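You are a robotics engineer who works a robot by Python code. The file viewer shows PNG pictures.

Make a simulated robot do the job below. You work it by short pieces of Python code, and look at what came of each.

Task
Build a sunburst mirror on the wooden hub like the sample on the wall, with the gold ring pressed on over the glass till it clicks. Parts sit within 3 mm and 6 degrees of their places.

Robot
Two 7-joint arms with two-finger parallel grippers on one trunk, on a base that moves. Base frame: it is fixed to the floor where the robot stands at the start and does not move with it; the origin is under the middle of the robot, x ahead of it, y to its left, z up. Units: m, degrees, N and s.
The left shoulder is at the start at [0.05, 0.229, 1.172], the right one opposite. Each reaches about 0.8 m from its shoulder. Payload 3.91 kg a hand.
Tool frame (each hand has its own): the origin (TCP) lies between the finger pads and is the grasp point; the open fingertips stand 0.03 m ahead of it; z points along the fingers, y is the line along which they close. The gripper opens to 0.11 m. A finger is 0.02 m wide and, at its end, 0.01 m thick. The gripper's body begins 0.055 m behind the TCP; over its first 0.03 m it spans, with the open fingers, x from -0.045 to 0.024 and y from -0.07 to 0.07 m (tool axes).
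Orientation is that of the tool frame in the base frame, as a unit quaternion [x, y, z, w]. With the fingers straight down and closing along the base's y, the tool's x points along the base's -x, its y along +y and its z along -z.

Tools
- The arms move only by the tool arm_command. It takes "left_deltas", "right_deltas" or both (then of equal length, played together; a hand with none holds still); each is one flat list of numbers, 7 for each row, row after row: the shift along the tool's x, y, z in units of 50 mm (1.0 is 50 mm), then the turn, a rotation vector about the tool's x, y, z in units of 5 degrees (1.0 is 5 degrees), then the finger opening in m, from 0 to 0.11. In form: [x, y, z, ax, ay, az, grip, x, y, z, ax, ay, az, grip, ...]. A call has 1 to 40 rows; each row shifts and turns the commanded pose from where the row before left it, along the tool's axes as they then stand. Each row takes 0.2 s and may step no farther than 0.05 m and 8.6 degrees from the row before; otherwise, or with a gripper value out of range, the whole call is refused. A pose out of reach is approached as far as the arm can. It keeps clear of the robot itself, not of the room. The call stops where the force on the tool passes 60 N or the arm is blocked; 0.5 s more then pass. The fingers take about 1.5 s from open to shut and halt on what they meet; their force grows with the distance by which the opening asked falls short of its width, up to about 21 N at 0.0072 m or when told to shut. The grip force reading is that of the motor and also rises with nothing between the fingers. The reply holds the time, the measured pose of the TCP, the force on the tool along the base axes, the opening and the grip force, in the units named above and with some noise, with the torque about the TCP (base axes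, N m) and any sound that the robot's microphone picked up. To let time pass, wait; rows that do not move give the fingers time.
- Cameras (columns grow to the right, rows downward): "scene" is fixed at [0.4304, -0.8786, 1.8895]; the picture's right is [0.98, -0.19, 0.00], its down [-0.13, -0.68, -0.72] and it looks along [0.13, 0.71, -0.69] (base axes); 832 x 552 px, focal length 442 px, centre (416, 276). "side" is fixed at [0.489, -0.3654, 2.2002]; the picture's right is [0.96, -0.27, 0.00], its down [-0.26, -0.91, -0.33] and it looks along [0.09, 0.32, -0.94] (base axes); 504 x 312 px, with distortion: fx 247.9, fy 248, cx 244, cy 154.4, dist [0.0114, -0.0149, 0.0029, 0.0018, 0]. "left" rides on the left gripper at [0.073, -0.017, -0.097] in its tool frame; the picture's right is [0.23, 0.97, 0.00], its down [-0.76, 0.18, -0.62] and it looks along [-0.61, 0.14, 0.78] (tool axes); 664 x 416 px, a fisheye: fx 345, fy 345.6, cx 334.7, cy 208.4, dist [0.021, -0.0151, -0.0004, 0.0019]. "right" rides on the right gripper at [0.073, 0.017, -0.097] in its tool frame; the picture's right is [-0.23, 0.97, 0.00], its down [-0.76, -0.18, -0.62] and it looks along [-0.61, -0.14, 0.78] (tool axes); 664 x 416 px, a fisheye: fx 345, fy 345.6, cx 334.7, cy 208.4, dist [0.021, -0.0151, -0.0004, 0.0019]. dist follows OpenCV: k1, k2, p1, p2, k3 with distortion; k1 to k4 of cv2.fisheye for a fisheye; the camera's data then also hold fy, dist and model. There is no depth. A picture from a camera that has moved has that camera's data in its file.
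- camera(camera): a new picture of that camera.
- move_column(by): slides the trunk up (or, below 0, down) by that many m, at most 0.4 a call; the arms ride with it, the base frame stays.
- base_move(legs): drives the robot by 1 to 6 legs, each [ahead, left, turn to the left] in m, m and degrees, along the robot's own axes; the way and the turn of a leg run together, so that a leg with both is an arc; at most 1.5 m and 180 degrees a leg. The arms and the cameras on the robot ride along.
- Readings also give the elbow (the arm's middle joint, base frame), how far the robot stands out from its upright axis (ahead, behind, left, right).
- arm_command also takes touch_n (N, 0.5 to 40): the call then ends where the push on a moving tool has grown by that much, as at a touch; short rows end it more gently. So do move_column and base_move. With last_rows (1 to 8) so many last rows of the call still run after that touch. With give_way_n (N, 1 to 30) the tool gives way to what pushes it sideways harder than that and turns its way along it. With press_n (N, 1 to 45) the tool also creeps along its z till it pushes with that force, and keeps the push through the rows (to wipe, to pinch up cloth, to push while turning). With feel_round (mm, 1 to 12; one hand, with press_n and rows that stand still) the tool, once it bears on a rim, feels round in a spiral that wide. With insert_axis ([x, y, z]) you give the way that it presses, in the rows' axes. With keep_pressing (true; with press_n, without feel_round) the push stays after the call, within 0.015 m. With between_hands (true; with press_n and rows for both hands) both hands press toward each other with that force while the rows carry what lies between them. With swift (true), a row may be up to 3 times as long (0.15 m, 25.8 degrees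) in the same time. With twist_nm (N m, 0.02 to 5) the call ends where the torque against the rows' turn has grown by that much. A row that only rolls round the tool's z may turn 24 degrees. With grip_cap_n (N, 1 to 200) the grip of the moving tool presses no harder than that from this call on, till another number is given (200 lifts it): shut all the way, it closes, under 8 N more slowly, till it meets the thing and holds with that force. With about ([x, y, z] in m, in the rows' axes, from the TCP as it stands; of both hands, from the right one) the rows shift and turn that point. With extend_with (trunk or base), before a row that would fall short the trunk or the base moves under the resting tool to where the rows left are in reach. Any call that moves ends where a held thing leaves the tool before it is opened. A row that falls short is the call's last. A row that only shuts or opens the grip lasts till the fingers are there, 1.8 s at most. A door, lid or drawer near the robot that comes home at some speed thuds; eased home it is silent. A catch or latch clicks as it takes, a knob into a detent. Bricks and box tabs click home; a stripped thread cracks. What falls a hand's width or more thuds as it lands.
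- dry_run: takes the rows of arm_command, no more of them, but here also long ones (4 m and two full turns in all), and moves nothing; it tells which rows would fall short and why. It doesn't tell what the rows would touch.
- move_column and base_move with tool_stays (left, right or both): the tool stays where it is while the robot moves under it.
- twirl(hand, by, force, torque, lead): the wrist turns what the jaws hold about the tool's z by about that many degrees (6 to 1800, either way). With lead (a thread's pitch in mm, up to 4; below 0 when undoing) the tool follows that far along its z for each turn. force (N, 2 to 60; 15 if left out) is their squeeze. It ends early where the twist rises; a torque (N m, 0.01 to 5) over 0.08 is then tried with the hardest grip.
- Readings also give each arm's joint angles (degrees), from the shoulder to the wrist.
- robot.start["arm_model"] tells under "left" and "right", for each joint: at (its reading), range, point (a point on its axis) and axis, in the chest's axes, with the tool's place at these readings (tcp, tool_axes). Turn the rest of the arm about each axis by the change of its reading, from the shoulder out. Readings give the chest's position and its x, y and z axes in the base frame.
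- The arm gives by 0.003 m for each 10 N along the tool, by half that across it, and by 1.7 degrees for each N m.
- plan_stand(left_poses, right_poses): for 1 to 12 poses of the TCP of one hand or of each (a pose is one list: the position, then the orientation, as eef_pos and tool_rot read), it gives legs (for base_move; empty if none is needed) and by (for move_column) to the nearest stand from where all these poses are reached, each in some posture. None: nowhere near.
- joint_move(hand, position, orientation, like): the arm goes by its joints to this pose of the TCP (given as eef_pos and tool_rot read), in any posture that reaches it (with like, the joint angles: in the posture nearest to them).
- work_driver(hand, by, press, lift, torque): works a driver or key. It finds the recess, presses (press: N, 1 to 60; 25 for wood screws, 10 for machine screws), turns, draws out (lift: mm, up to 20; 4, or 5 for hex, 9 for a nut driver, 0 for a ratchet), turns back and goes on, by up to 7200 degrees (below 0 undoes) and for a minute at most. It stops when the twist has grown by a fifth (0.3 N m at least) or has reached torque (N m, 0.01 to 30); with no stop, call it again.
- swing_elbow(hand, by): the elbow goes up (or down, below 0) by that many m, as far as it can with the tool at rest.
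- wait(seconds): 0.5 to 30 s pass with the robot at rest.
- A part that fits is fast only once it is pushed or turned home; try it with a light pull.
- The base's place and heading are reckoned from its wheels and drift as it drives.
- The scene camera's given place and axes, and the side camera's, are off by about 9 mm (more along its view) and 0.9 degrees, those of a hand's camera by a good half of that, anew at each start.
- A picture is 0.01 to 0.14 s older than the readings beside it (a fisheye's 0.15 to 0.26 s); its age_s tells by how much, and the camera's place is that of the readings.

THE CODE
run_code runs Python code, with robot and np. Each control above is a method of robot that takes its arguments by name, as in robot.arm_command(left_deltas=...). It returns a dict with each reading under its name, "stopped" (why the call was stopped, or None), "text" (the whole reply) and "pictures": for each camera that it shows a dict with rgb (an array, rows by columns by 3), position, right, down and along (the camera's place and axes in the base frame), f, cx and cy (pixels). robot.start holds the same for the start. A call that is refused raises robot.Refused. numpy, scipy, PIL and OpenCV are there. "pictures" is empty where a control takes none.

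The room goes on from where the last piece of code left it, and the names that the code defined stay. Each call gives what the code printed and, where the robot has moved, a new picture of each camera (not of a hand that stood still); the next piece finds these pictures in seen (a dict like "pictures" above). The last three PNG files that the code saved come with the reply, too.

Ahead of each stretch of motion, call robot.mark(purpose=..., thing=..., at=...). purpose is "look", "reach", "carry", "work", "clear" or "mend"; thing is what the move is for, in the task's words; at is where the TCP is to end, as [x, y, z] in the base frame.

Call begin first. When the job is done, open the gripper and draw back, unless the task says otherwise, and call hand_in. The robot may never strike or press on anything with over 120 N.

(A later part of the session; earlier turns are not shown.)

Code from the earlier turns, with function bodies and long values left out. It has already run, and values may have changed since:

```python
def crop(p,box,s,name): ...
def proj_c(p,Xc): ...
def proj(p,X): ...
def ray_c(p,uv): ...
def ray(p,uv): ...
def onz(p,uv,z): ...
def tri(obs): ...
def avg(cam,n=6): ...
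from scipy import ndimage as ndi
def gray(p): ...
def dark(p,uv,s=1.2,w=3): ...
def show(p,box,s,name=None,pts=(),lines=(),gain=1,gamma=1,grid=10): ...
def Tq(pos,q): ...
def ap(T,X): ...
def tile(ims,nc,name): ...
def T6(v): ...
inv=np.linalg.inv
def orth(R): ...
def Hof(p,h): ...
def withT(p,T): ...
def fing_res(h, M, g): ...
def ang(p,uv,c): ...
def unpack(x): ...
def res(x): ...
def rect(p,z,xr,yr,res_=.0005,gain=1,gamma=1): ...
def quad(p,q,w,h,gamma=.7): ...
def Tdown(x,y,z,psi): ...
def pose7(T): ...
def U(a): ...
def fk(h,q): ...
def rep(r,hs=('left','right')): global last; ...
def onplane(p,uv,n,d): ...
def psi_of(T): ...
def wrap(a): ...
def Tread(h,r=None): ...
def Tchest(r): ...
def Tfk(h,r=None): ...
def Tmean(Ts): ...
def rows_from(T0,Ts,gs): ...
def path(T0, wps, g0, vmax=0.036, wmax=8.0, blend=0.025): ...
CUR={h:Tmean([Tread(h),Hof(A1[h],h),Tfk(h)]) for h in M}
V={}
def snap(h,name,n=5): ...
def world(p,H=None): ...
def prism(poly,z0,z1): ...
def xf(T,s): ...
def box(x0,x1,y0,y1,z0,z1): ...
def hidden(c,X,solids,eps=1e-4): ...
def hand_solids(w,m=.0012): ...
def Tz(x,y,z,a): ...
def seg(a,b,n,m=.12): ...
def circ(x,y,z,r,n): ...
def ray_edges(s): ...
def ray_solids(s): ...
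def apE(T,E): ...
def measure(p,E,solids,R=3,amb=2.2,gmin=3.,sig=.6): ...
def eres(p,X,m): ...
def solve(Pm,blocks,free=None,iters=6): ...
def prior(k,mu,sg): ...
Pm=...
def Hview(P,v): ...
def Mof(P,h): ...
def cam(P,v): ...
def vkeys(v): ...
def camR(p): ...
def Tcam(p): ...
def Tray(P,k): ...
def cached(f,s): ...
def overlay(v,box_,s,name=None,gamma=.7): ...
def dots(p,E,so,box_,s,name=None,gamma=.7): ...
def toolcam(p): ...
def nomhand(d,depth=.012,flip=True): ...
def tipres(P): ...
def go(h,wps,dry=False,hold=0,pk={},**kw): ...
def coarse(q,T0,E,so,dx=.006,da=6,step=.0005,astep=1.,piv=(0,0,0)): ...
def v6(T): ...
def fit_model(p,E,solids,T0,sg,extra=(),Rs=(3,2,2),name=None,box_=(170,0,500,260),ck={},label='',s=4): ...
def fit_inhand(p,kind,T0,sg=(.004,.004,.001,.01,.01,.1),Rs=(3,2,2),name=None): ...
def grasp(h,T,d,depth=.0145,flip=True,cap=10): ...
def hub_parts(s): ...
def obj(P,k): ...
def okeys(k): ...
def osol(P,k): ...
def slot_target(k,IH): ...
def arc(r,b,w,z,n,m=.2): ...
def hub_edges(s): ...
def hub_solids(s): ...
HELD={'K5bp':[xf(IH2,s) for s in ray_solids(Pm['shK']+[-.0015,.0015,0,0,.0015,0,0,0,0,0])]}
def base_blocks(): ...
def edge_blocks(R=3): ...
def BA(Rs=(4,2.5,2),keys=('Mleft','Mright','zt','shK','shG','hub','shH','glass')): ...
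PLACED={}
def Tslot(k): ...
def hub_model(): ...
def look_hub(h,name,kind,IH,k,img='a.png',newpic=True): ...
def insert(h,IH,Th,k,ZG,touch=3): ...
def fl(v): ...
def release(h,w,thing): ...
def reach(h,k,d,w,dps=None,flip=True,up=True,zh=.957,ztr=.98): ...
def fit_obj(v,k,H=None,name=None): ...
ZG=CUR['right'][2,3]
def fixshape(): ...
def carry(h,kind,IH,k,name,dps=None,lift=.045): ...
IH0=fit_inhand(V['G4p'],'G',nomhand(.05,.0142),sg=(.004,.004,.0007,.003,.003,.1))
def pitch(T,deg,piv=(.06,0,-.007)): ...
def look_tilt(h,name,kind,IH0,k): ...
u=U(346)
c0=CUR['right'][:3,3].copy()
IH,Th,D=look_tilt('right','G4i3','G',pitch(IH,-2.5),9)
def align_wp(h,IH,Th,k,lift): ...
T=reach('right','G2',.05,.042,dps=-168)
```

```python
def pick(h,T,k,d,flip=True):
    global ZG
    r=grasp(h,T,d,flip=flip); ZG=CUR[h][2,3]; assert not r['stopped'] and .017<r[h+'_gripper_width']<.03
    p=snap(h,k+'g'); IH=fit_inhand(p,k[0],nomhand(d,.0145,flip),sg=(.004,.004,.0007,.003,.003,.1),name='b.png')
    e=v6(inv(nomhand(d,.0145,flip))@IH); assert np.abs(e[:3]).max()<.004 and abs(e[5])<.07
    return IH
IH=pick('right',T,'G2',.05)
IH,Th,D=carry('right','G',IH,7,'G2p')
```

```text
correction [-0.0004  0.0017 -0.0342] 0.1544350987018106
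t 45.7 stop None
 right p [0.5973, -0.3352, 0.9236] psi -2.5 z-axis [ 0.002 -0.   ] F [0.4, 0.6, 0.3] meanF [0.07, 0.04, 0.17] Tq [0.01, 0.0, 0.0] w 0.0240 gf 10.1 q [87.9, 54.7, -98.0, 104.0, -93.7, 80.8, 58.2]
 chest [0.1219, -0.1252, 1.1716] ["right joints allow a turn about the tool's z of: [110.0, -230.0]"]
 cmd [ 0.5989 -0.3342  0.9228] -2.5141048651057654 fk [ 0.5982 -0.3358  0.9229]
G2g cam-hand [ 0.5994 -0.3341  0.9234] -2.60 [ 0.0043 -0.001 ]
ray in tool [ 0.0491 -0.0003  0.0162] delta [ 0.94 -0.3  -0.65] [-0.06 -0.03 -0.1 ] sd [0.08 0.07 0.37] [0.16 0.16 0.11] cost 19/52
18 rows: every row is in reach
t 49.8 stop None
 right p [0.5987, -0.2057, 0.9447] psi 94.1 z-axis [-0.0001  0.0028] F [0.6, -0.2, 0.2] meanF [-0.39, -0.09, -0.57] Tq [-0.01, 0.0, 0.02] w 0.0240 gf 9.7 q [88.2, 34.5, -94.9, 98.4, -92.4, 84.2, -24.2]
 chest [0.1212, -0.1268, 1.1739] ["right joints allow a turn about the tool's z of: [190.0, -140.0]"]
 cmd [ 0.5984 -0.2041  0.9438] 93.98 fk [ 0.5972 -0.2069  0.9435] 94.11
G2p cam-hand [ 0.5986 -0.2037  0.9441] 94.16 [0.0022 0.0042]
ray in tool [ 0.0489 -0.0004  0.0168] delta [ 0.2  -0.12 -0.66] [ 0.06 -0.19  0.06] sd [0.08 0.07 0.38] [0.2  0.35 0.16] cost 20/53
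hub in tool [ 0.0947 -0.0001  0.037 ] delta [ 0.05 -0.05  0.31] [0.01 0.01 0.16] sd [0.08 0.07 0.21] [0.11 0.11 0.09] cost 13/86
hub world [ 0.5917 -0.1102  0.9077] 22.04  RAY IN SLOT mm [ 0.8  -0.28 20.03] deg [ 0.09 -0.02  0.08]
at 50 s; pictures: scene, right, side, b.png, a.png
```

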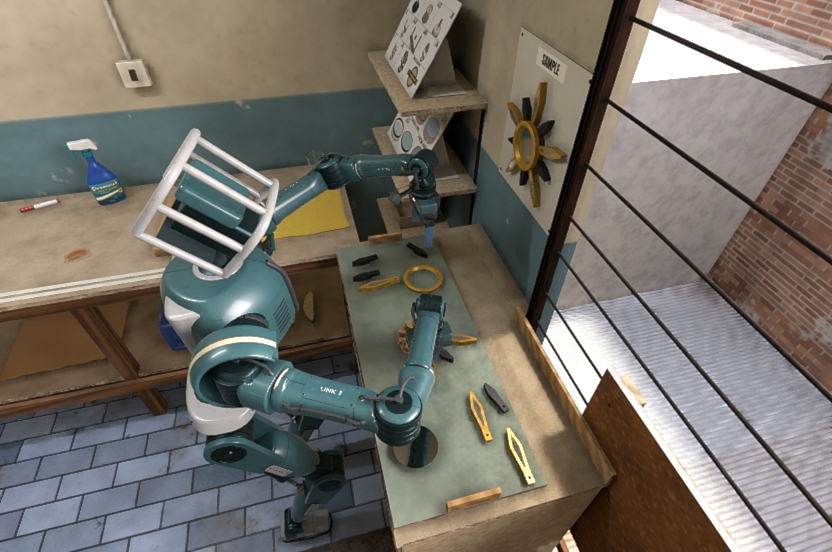

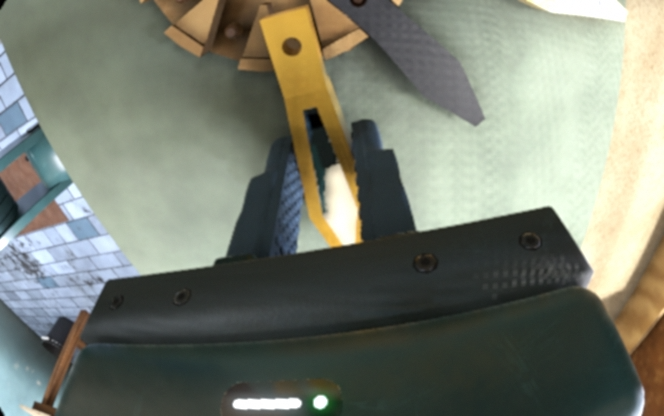

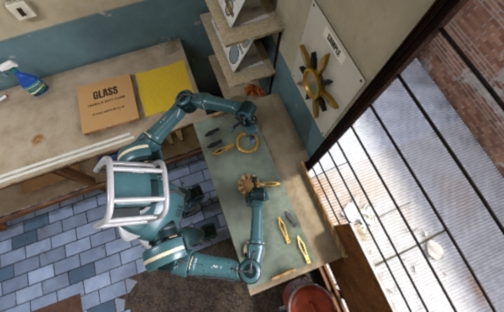

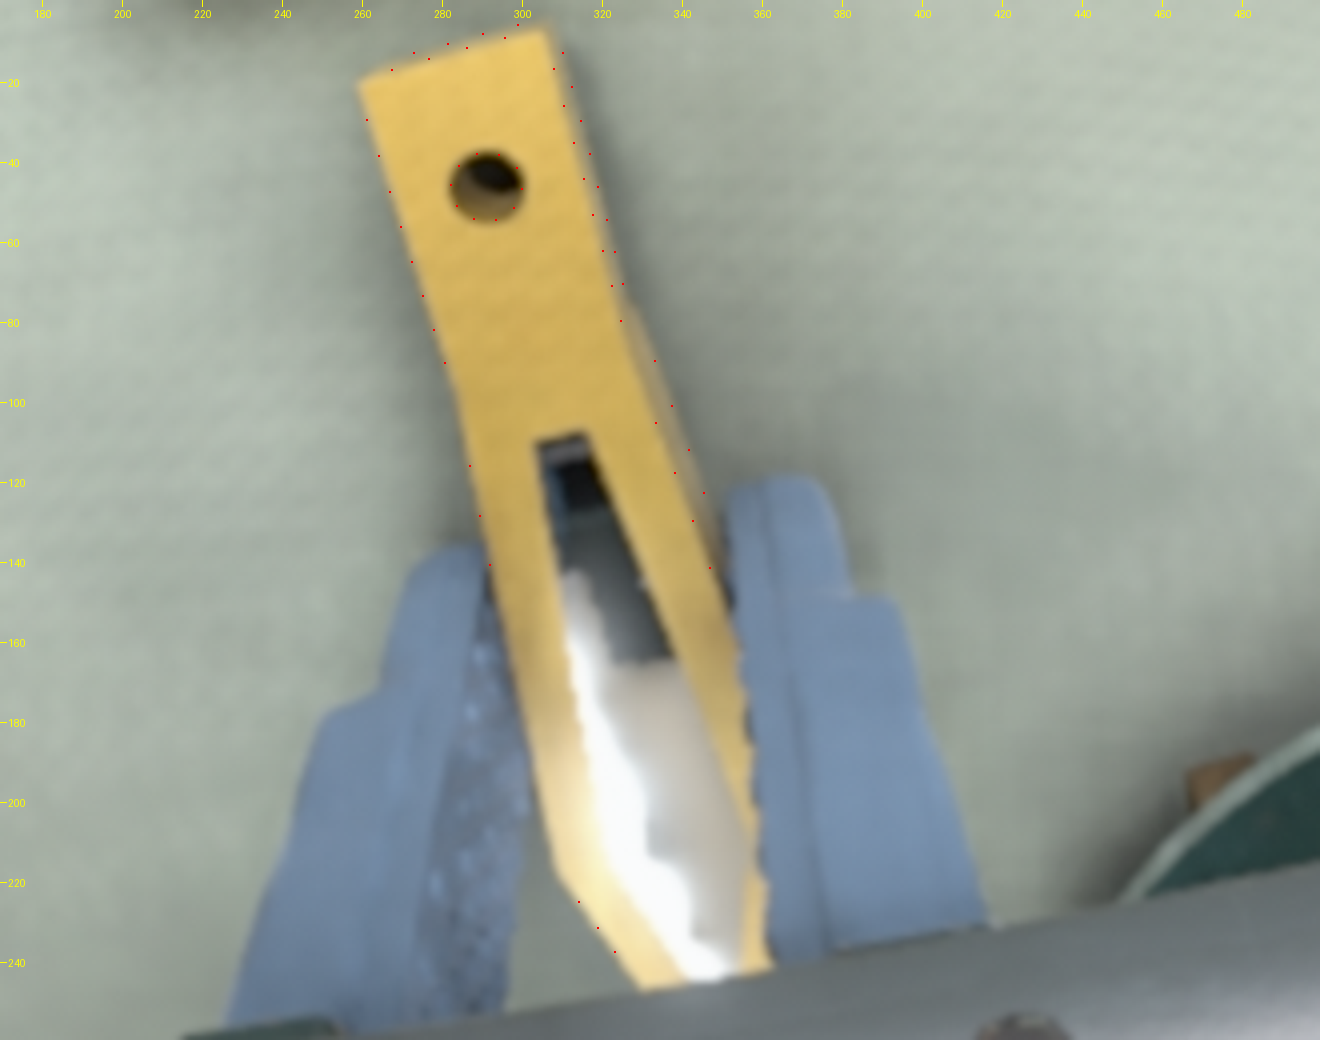

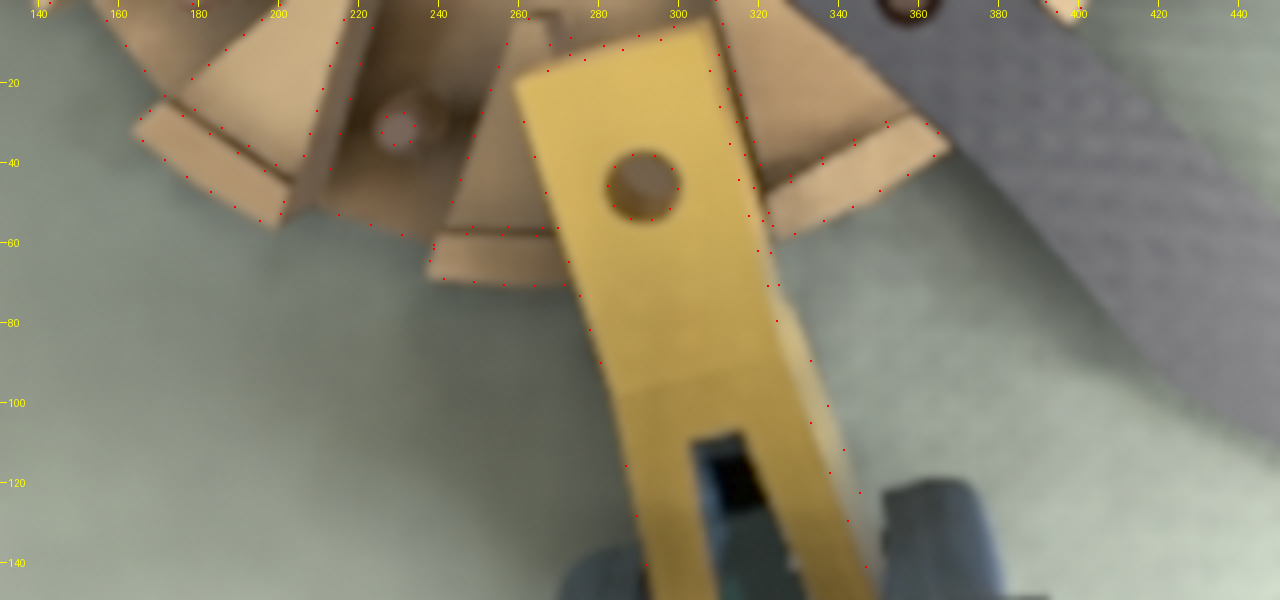

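```python
def insert(h,IH,Th,k,ZG,touch=3):
    tp,dps=align_wp(h,IH,Th,k,0); z0=CUR[h][2,3]; ps=psi_of(CUR[h])+dps
    wp=[(tp[0],tp[1],min(ZG+.018,z0-.001),dps,0),(tp[0],tp[1],ZG-.0004,dps,0)]
    r=go(h,wp,hold=2,pk=dict(vmax=.004,blend=.001),touch_n=touch)
    if r['stopped']: CUR[h]=Tdown(tp[0],tp[1],(Tread(h)[2,3]+Tfk(h)[2,3])/2,ps)
    return r
r=insert('right',IH,Th,7,ZG)
IH,Th,D=look_tilt('right','G2i','G',IH,7)
```

```text
shift [  0.14   1.11 -20.03] -0.08
t 52.0 stop None
 right p [0.5976, -0.204, 0.9228] psi 94.0 z-axis [0.0028 0.0001] F [-0.2, 0.2, -0.8] meanF [-0.6, -0.1, 0.95] Tq [-0.04, 0.03, 0.0] w 0.0240 gf 9.9 q [86.9, 33.8, -97.1, 97.5, -93.8, 81.6, -24.1]
 chest [0.1209, -0.1261, 1.1751] ["right joints allow a turn about the tool's z of: [190.0, -140.0]"]
 cmd [ 0.5985 -0.2029  0.9224] 93.90 fk [ 0.597 -0.205  0.923] 94.06
G2i cam-hand [ 0.5997 -0.2026  0.9236] 94.02 [0.0014 0.0021]
ray in tool [ 0.0484 -0.0005  0.017 ] delta [ 0.49 -0.06 -0.22] [ 0.14  0.1  -0.13] sd [0.11 0.14 0.71] [0.3  0.76 0.28] cost 16/51
ray in tool [ 0.0484 -0.0005  0.017 ] delta [ 0.   -0.   -0.01] [ 0.05  0.   -0.01] sd [0.09 0.1  0.46] [0.22 0.44 0.19] cost 16/51
hub in tool [ 0.0932 -0.001   0.016 ] delta [-0.52 -0.03 -0.1 ] [-0.07 -0.06  0.35] sd [0.06 0.04 0.14] [0.11 0.1  0.07] cost 28/126
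hub world [ 0.5912 -0.1103  0.9073] 22.23  RAY IN SLOT mm [-0.23  0.32 -1.1 ] deg [ 0.23 -0.02 -0.4 ]
at 52 s; pictures: scene, right, side, a.png
```

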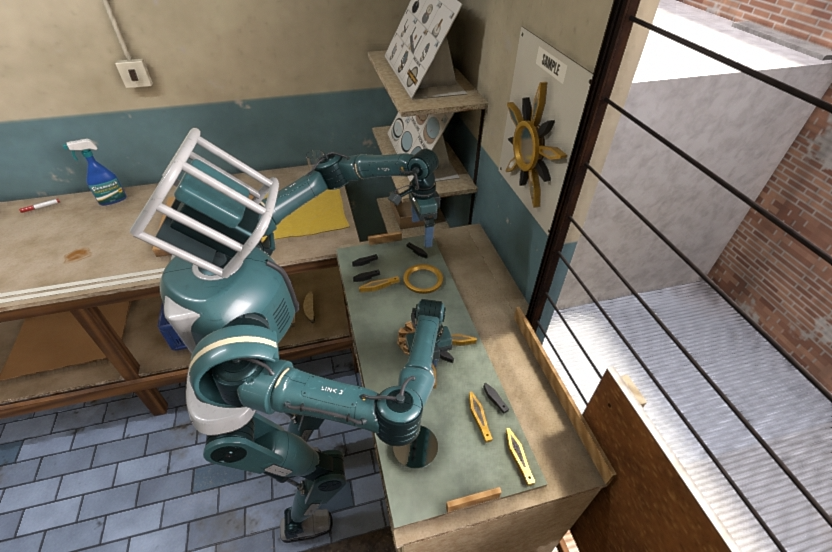

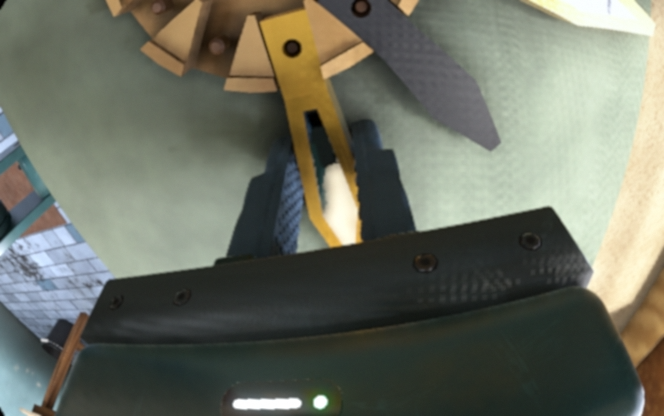

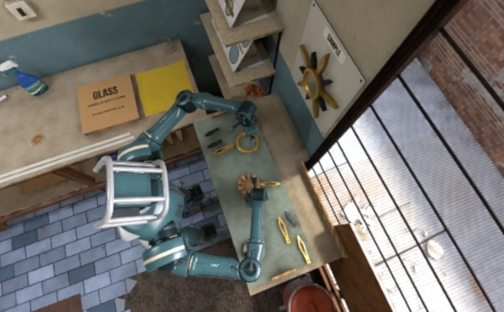

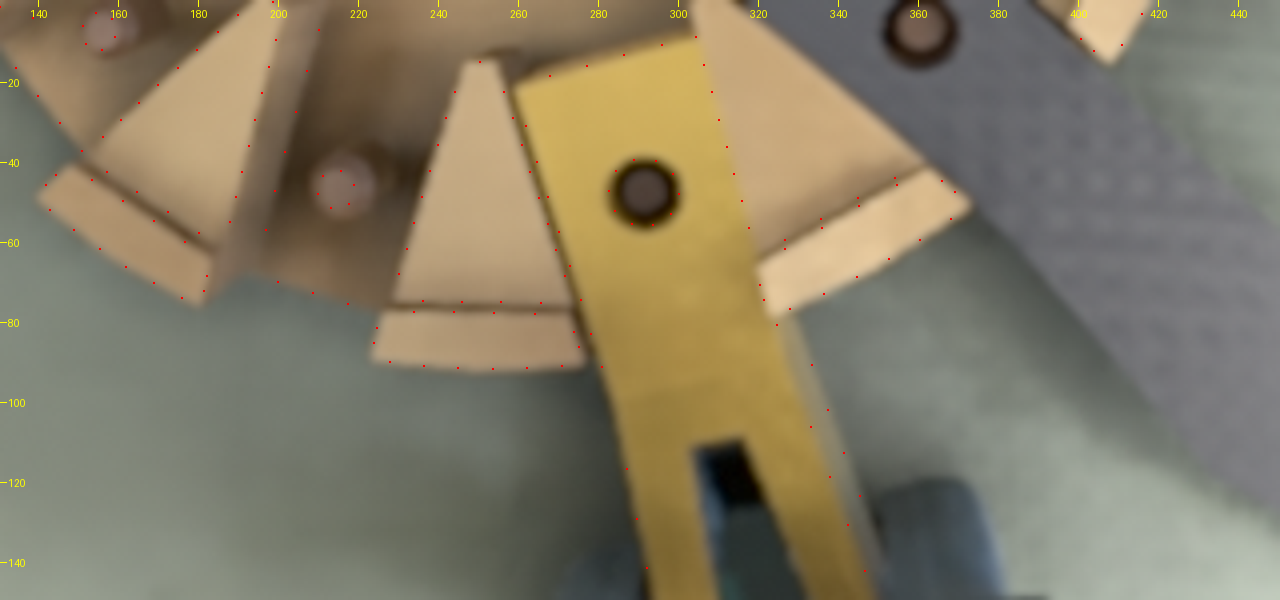

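```python
PLACED[7]='G'
release('right',.041,'gold ray')
T=reach('right','G5',.05,.041,dps=-180)
```

```text
t 52.6 stop None
 right p [0.5976, -0.204, 0.9227] psi 94.0 z-axis [0.0028 0.0001] F [0.9, 0.7, -0.2] meanF [-0.12, -0.15, 0.58] Tq [0.0, 0.01, -0.01] w 0.0411 gf 0.0 q [86.9, 33.8, -97.1, 97.5, -93.8, 81.6, -24.1]
 chest [0.121, -0.1261, 1.175] ["right joints allow a turn about the tool's z of: [190.0, -140.0]"]
27 rows: every row is in reach
t 58.5 stop None
 right p [0.753, -0.4933, 0.9591] psi -86.0 z-axis [0.0057 0.0002] F [0.4, -0.4, -0.2] meanF [0.34, -0.22, -0.23] Tq [0.01, -0.02, -0.05] w 0.0411 gf 0.1 q [89.8, 42.8, -95.8, 45.9, -86.0, 85.5, 94.8]
 chest [0.1218, -0.1262, 1.173] ["right joints allow a turn about the tool's z of: [70.0, -260.0]"]
 cmd [ 0.7539 -0.4922  0.957 ] -86.09 fk [ 0.7538 -0.4936  0.9588] -86.02
G5h cam-hand [ 0.7545 -0.4906  0.9594] -85.96 [ 0.0032 -0.0004]
ray in tool [0.0474 0.0003 0.0516] delta [2.83 0.12 0.24] [-0.06 -0.02  0.17] sd [0.12 0.08 0.32] [0.11 0.11 0.07] cost 18/68
at 59 s; pictures: scene, right, side, a.png
```

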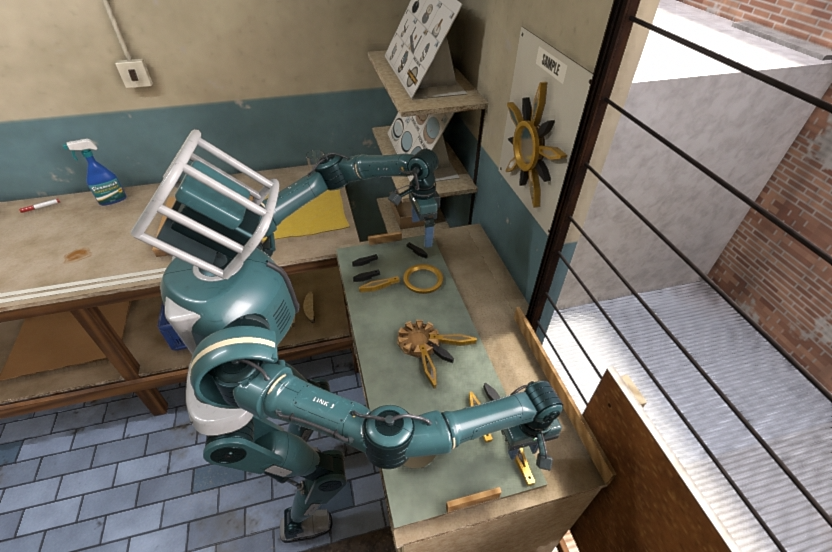

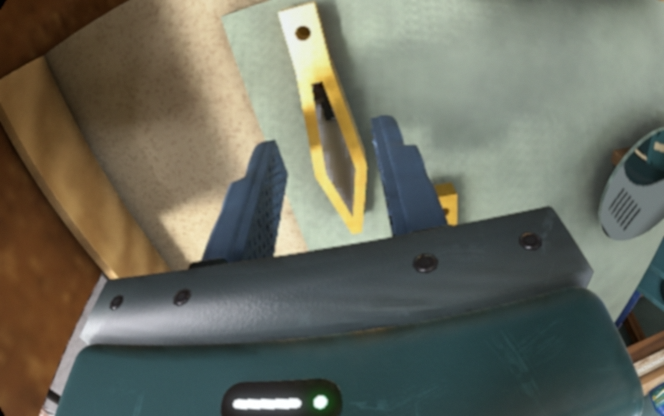

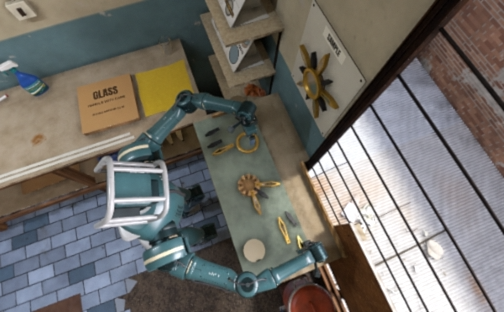

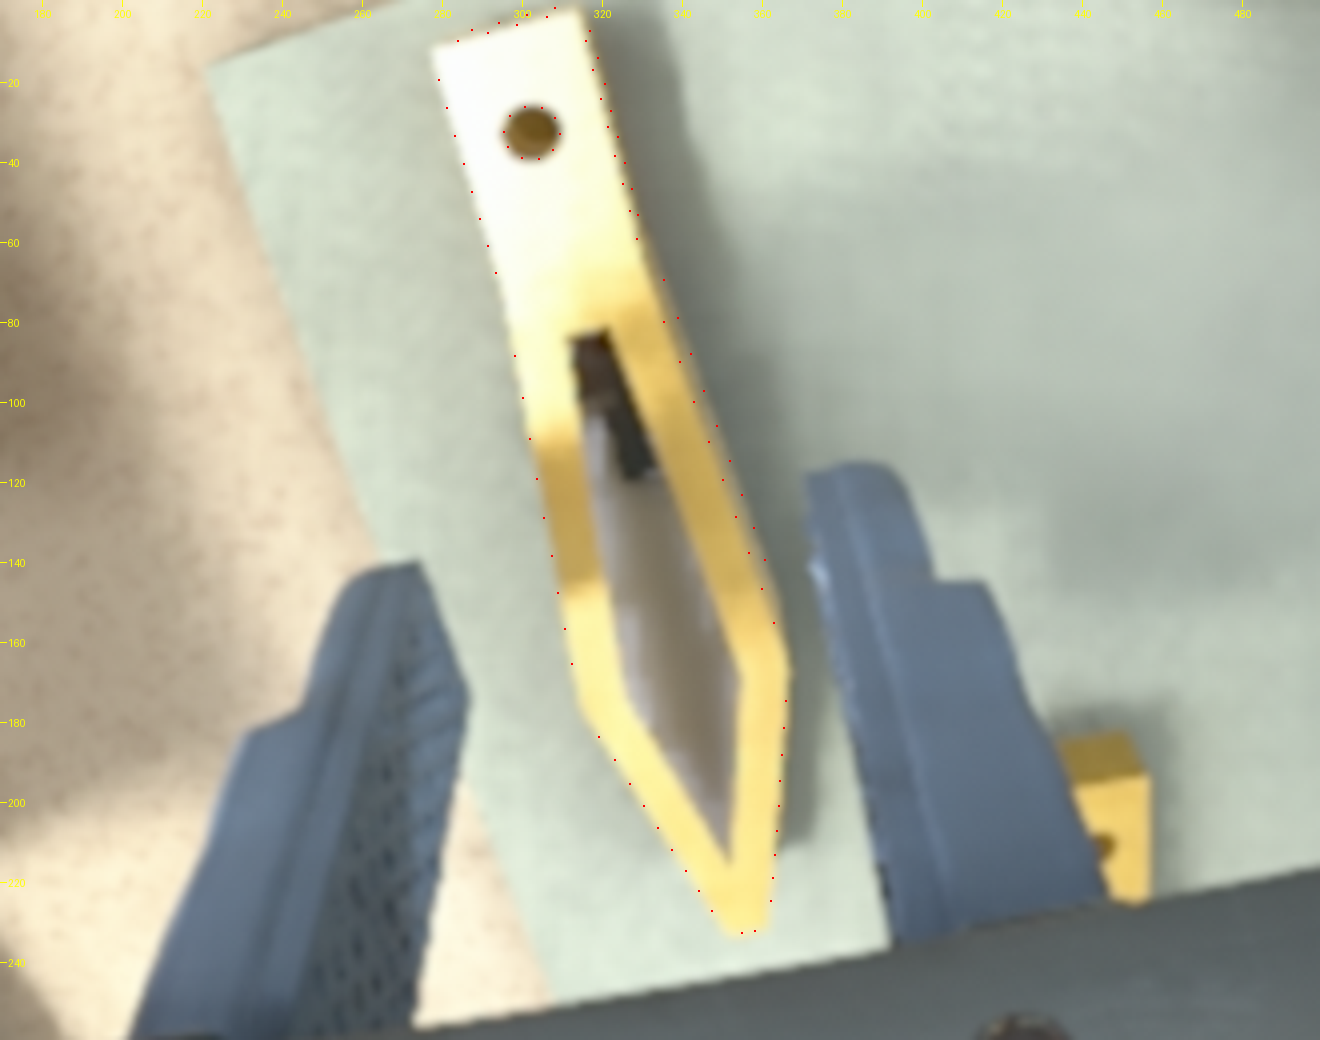

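```python
def pick(h,T,k,d,flip=True):
    global ZG
    r=grasp(h,T,d,flip=flip); assert not r['stopped'] and .017<r[h+'_gripper_width']<.03
    p=snap(h,k+'g'); IH=fit_inhand(p,k[0],nomhand(d,.0145,flip),sg=(.004,.004,.001,.003,.003,.1))
    e=v6(inv(nomhand(d,.0145,flip))@IH); assert np.abs(e[:3]).max()<.004 and abs(e[5])<.07
    ZG=Pm['zt'][0]+IH[2,3]-.0006
    return IH
def insert(h,IH,Th,k,touch=3):
    tp,dps=align_wp(h,IH,Th,k,0); z0=CUR[h][2,3]; ps=psi_of(CUR[h])+dps
    wp=[(tp[0],tp[1],min(tp[2]+.0175,z0-.001),dps,0),(tp[0],tp[1],tp[2]-.0013,dps,0)]
    r=go(h,wp,hold=2,pk=dict(vmax=.004,blend=.001),touch_n=touch)
    if r['stopped']: CUR[h]=Tdown(tp[0],tp[1],(Tread(h)[2,3]+Tfk(h)[2,3])/2,ps)
    return r
IH=pick('right',T,'G5',.05)
IH,Th,D=carry('right','G',IH,5,'G5p')
```

```text
correction [-0.0005  0.0025 -0.0361] 0.07495084941490404
t 61.1 stop None
 right p [0.7535, -0.4906, 0.923] psi -85.9 z-axis [0.0042 0.0016] F [0.1, -0.3, 0.4] meanF [-0.3, -0.08, 0.1] Tq [-0.03, 0.02, 0.02] w 0.0243 gf 9.6 q [86.0, 42.1, -95.9, 44.9, -86.1, 81.7, 94.5]
 chest [0.1218, -0.1263, 1.1729] ["right joints allow a turn about the tool's z of: [70.0, -260.0]"]
 cmd [ 0.7534 -0.4897  0.9209] -86.0183046688769 fk [ 0.7532 -0.4927  0.9227]
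G5g cam-hand [ 0.754  -0.4902  0.9224] -85.94 [ 0.0026 -0.0012]
ray in tool [ 0.05   -0.0002  0.0147] delta [-0.04 -0.16  0.77] [ 0.04 -0.   -0.14] sd [0.11 0.07 0.46] [0.16 0.16 0.12] cost 8/48
21 rows: every row is in reach
t 65.8 stop None
 right p [0.5009, -0.1474, 0.9422] psi 22.1 z-axis [0.0059 0.0012] F [1.2, 0.6, -0.3] meanF [0.07, 0.23, -0.53] Tq [-0.02, 0.0, 0.01] w 0.0240 gf 9.6 q [90.7, 27.6, -97.5, 113.4, -92.5, 83.2, 69.6]
 chest [0.1223, -0.1262, 1.1683] ["right joints allow a turn about the tool's z of: [100.0, -240.0]"]
 cmd [ 0.5035 -0.1459  0.9425] 22.02 fk [ 0.5023 -0.1472  0.9427] 22.14
G5p cam-hand [ 0.5026 -0.145   0.9423] 22.11 [0.0056 0.0004]
ray in tool [ 0.0501 -0.0003  0.0149] delta [-0.03 -0.12 -0.21] [ 0.03 -0.26  0.13] sd [0.11 0.08 0.41] [0.19 0.4  0.16] cost 22/55
hub in tool [ 0.0952 -0.001   0.0354] delta [-1.52  1.35 -0.03] [0.02 0.02 0.68] sd [0.07 0.1  0.26] [0.11 0.11 0.1 ] cost 25/77
hub world [ 0.5898 -0.1094  0.9074] 22.56  RAY IN SLOT mm [ 0.12  0.29 20.21] deg [ 0.18  0.08 -0.44]
at 66 s; pictures: scene, right, side, a.png
```

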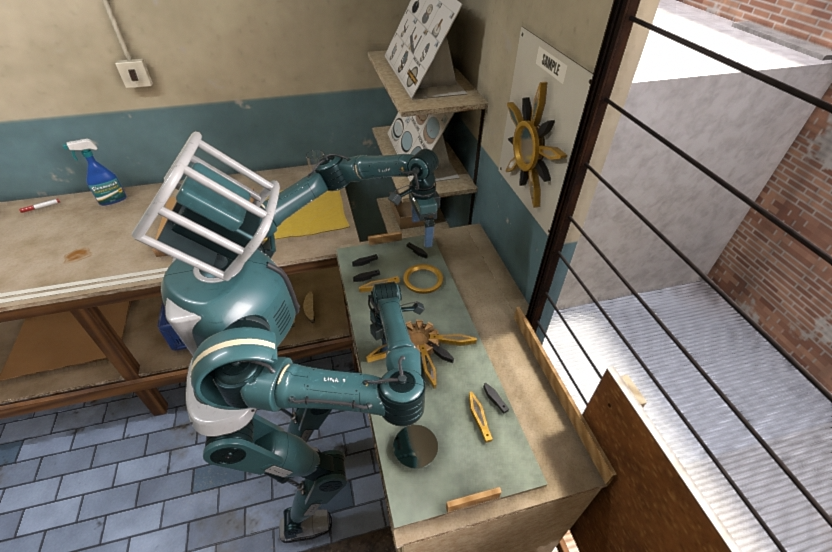

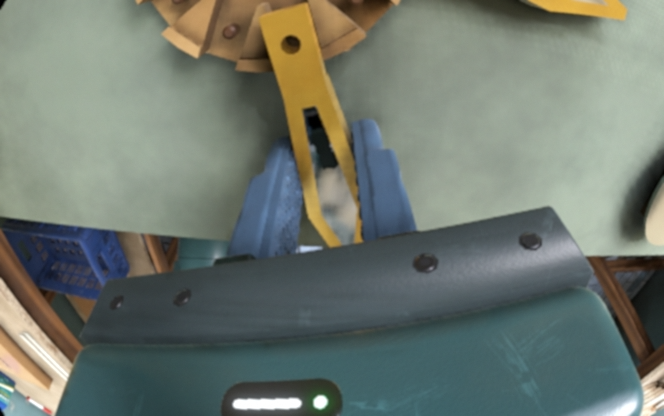

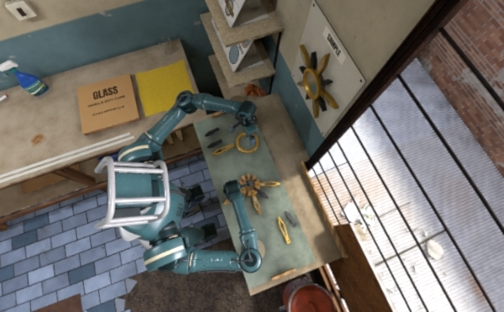

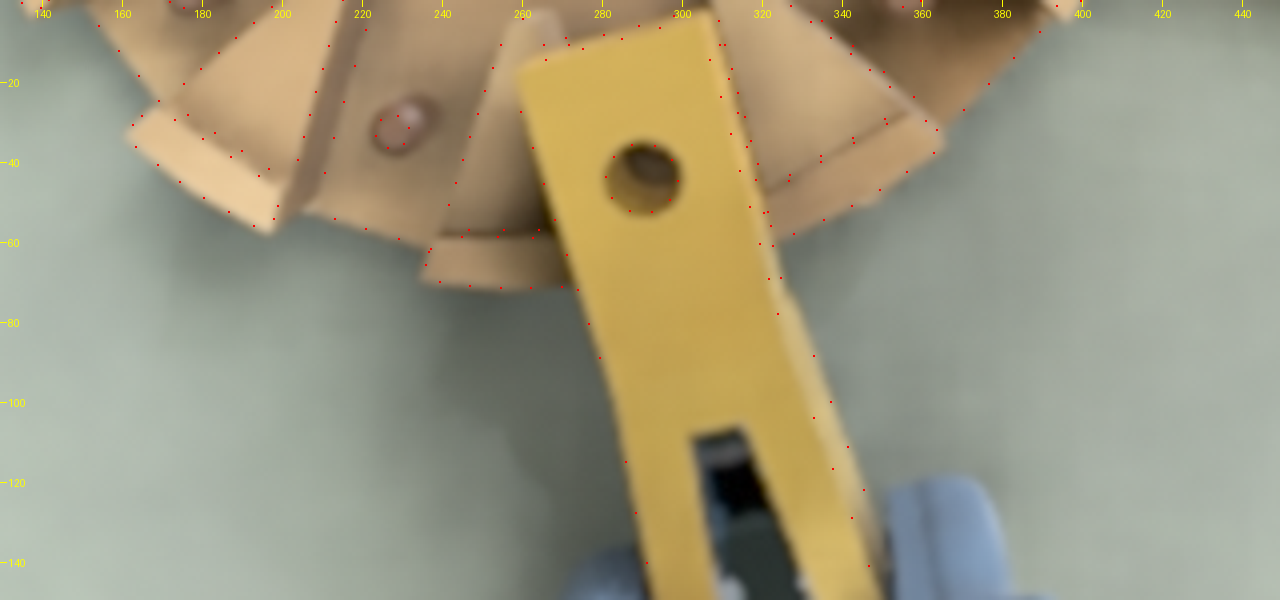

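```python
def hub_model():
    E=[hub_edges(Pm['shH'])]; So=hub_solids(Pm['shH'])
    for k,kind in PLACED.items():
        s=Pm['sh'+kind].copy(); s[1]+=.0012; s[4]+=.001; s[0]-=.0005
        So+=[xf(Tslot(k)@Tz(0,0,.0003,0),q) for q in ray_solids(s)]
    return np.vstack(E),So
Pm['hub'][3]=np.radians(22.1)
p=V['G5p']; H=Tmean([p['Hc'],p['Hr']]); E,So=hub_model()
for sg in (.02,.002,.0005):
    T_=fit_model(p,E,So,inv(H)@Tz(*Pm['hub']),(.004,.004,.0008,.002,.002,sg),extra=HELD['G5p'],ck=dict(da=0,dx=.004),label='hub'); D_=inv(T_@Tslot(5))@IH; print(D_[:3,3]*1000,psi_of(D_))
    if sg==.002: Th=T_
r=insert('right',IH,Th,5)
IH,Th,D=look_tilt('right','G5i','G',IH,5)
```

```text
hub in tool [ 0.0952 -0.001   0.0354] delta [-1.51  1.36 -0.02] [0.02 0.02 0.46] sd [0.07 0.1  0.26] [0.11 0.11 0.1 ] cost 25/77
[ 0.1232  0.2893 20.2011] -0.4411396317016161
hub in tool [ 0.095  -0.001   0.0358] delta [-1.68  1.39 -0.4 ] [ 0.07 -0.02  0.19] sd [0.07 0.1  0.25] [0.11 0.11 0.08] cost 29/77
[-0.0636  0.514  20.602 ] -0.17025770643029095
hub in tool [ 0.0949 -0.001   0.036 ] delta [-1.8   1.41 -0.65] [ 0.08 -0.05  0.02] sd [0.06 0.11 0.26] [0.11 0.11 0.03] cost 27/76
[-0.1941  0.6647 20.8747] 0.002656600963684909
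shift [  0.08   0.43 -20.6 ] 0.17
t 67.6 stop stopped in row 6 (right hand): the force on the tool changed by as much as was asked; the commanded pose now lies on the row's line, as far along as the tool got
 right p [0.5011, -0.1475, 0.9313] psi 22.1 z-axis [ 0.0043 -0.0012] F [-0.5, 0.0, 1.0] meanF None Tq [-0.01, 0.02, 0.03] w 0.0239 gf 9.7 q [89.4, 27.5, -98.4, 112.9, -94.1, 82.3, 69.5]
 chest [0.1222, -0.1263, 1.1682] ["right joints allow a turn about the tool's z of: [100.0, -240.0]", "stopped in row 6 (right hand): the force on the tool changed by as much as was asked; the commanded pose now lies on the row's line, as far along as the tool got"]
 cmd [ 0.5036 -0.1454  0.9206] 22.19 fk [ 0.5033 -0.1478  0.9304] 22.05
G5i cam-hand [ 0.5046 -0.1451  0.9305] 22.11 [ 0.0042 -0.0022]
ray in tool [ 0.0476 -0.0013  0.0108] delta [ 2.47 -0.96  4.1 ] [0.35 3.65 1.22] sd [0.13 0.16 0.65] [0.28 0.71 0.25] cost 48/48
ray in tool [ 0.0471 -0.0006  0.0084] delta [0.38 0.68 2.41] [ 0.21  2.36 -0.87] sd [0.1  0.08 0.35] [0.19 0.33 0.15] cost 60/58
hub in tool [ 0.0947 -0.0012  0.0229] delta [-1.11  1.1   0.87] [0.04 0.01 0.24] sd [0.04 0.07 0.15] [0.1  0.11 0.07] cost 33/98
hub world [ 0.5902 -0.1095  0.9083] 22.35  RAY IN SLOT mm [ 2.57  0.42 14.35] deg [0.82 5.95 0.14]
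at 68 s; pictures: scene, right, side, a.png
```

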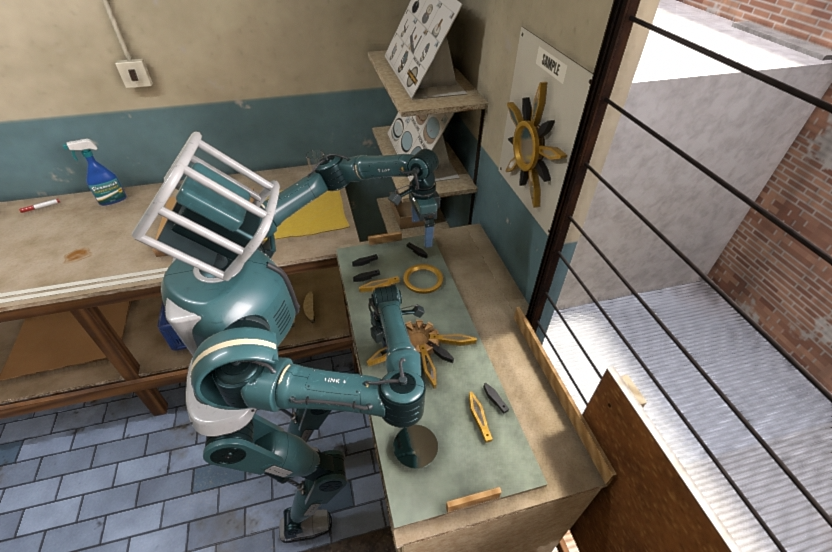

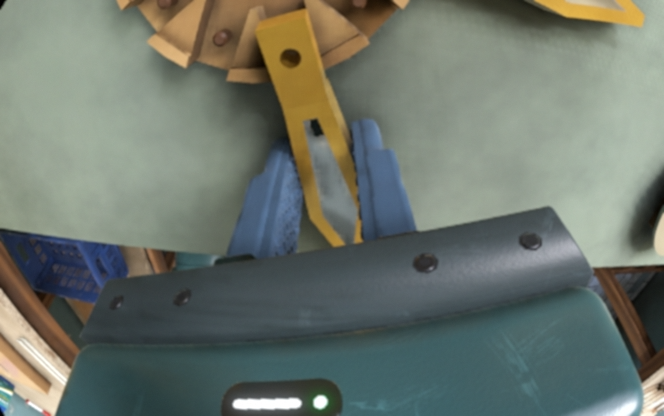

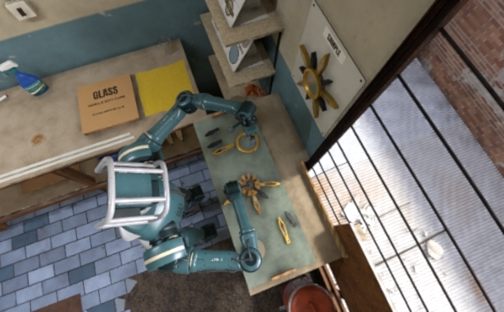

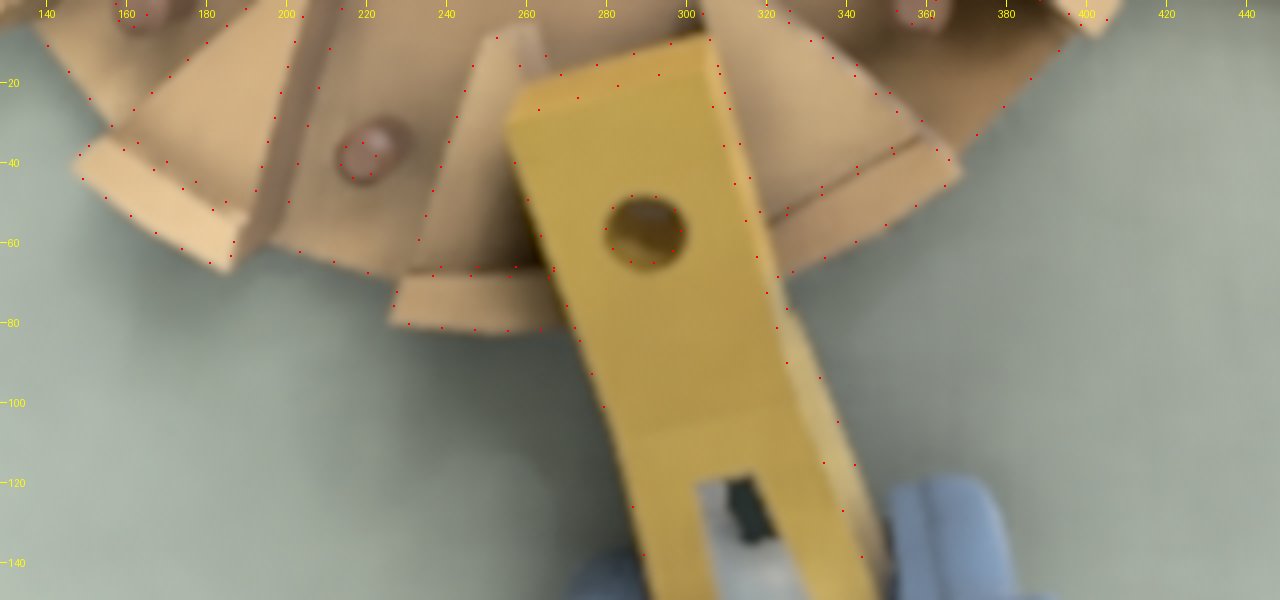

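```python
p=V['G5i']; IH0=fit_inhand(V['G5p'],'G',nomhand(.05,.0152),sg=(.004,.004,.0007,.003,.003,.1))
for deg in (7,9):
    T=fit_model(p,ray_edges(Pm['shG']),ray_solids(Pm['shG']),pitch(IH0,deg)@Tz(.001,0,0,0),(.003,.003,.003,.01,.05,.05),ck=dict(piv=(.04,0,0),dx=.002,da=2),label='ray')
    D=inv(Th@Tslot(5))@T; print('  in slot',D[:3,3]*1000,np.degrees(v6(D)[3:]),'hole bottom',ap(D,[0,0,-.0118])*1000,'at lip',ap(D,[.011,0,-.0118])*1000,'tip bottom',ap(D,[.12,0,-.0175])*1000)
IH,Th,D=look_hub('right','G5i','G',T,5,newpic=False)
p2,_=avg('right',12); p['rgbf']=p2['rgbf']
def enh(p,box_,s):
    q=dict(p); a=p['rgbf']; q['rgbf']=np.clip(a+1.5*(a-ndi.gaussian_filter(a,(2,2,0))),0,255); return show(q,box_,s,gain=1.3,grid=10)
tile([enh(p,(220,0,380,100),8),enh(V['G2i'],(220,0,380,100),8)],1,'b.png')
```

```text
ray in tool [ 0.0501 -0.0003  0.0149] delta [-0.08 -0.27 -0.05] [ 0.02 -0.04 -0.08] sd [0.11 0.07 0.37] [0.16 0.16 0.11] cost 22/55
ray in tool [ 0.0471 -0.0003  0.0068] delta [0.54 0.01 1.03] [ 0.29  0.64 -0.03] sd [0.12 0.08 0.39] [0.3  0.37 0.15] cost 19/60
  in slot [ 2.5572  0.7286 16.0389] [ 0.5498  7.7972 -0.3308] hole bottom [0.9567 0.8461 4.3485] at lip [11.8548  0.7899  2.8559] tip bottom [119.0721   0.2904 -17.5816]
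ray in tool [ 0.0471 -0.0002  0.0067] delta [ 0.27  0.03 -0.92] [ 0.25 -1.3  -0.04] sd [0.13 0.08 0.39] [0.3  0.37 0.15] cost 19/60
  in slot [ 2.5536  0.7477 16.1316] [ 0.5087  7.8537 -0.3333] hole bottom [0.9415 0.8568 4.4428] at lip [11.8382  0.7997  2.9395] tip bottom [119.0352   0.2865 -17.6036]
ray in tool [ 0.0471 -0.0003  0.0067] delta [ 0.01 -0.01 -0.04] [ 0.04 -0.01 -0.  ] sd [0.11 0.07 0.33] [0.19 0.31 0.14] cost 19/60
hub in tool [ 0.0947 -0.0012  0.0229] delta [-1.11  1.1   0.87] [0.04 0.01 0.24] sd [0.04 0.07 0.15] [0.1  0.11 0.07] cost 33/98
hub world [ 0.5902 -0.1095  0.9083] 22.35  RAY IN SLOT mm [ 2.56  0.74 16.09] deg [ 0.55  7.84 -0.34]
at 68 s; pictures: a.png, b.png
```

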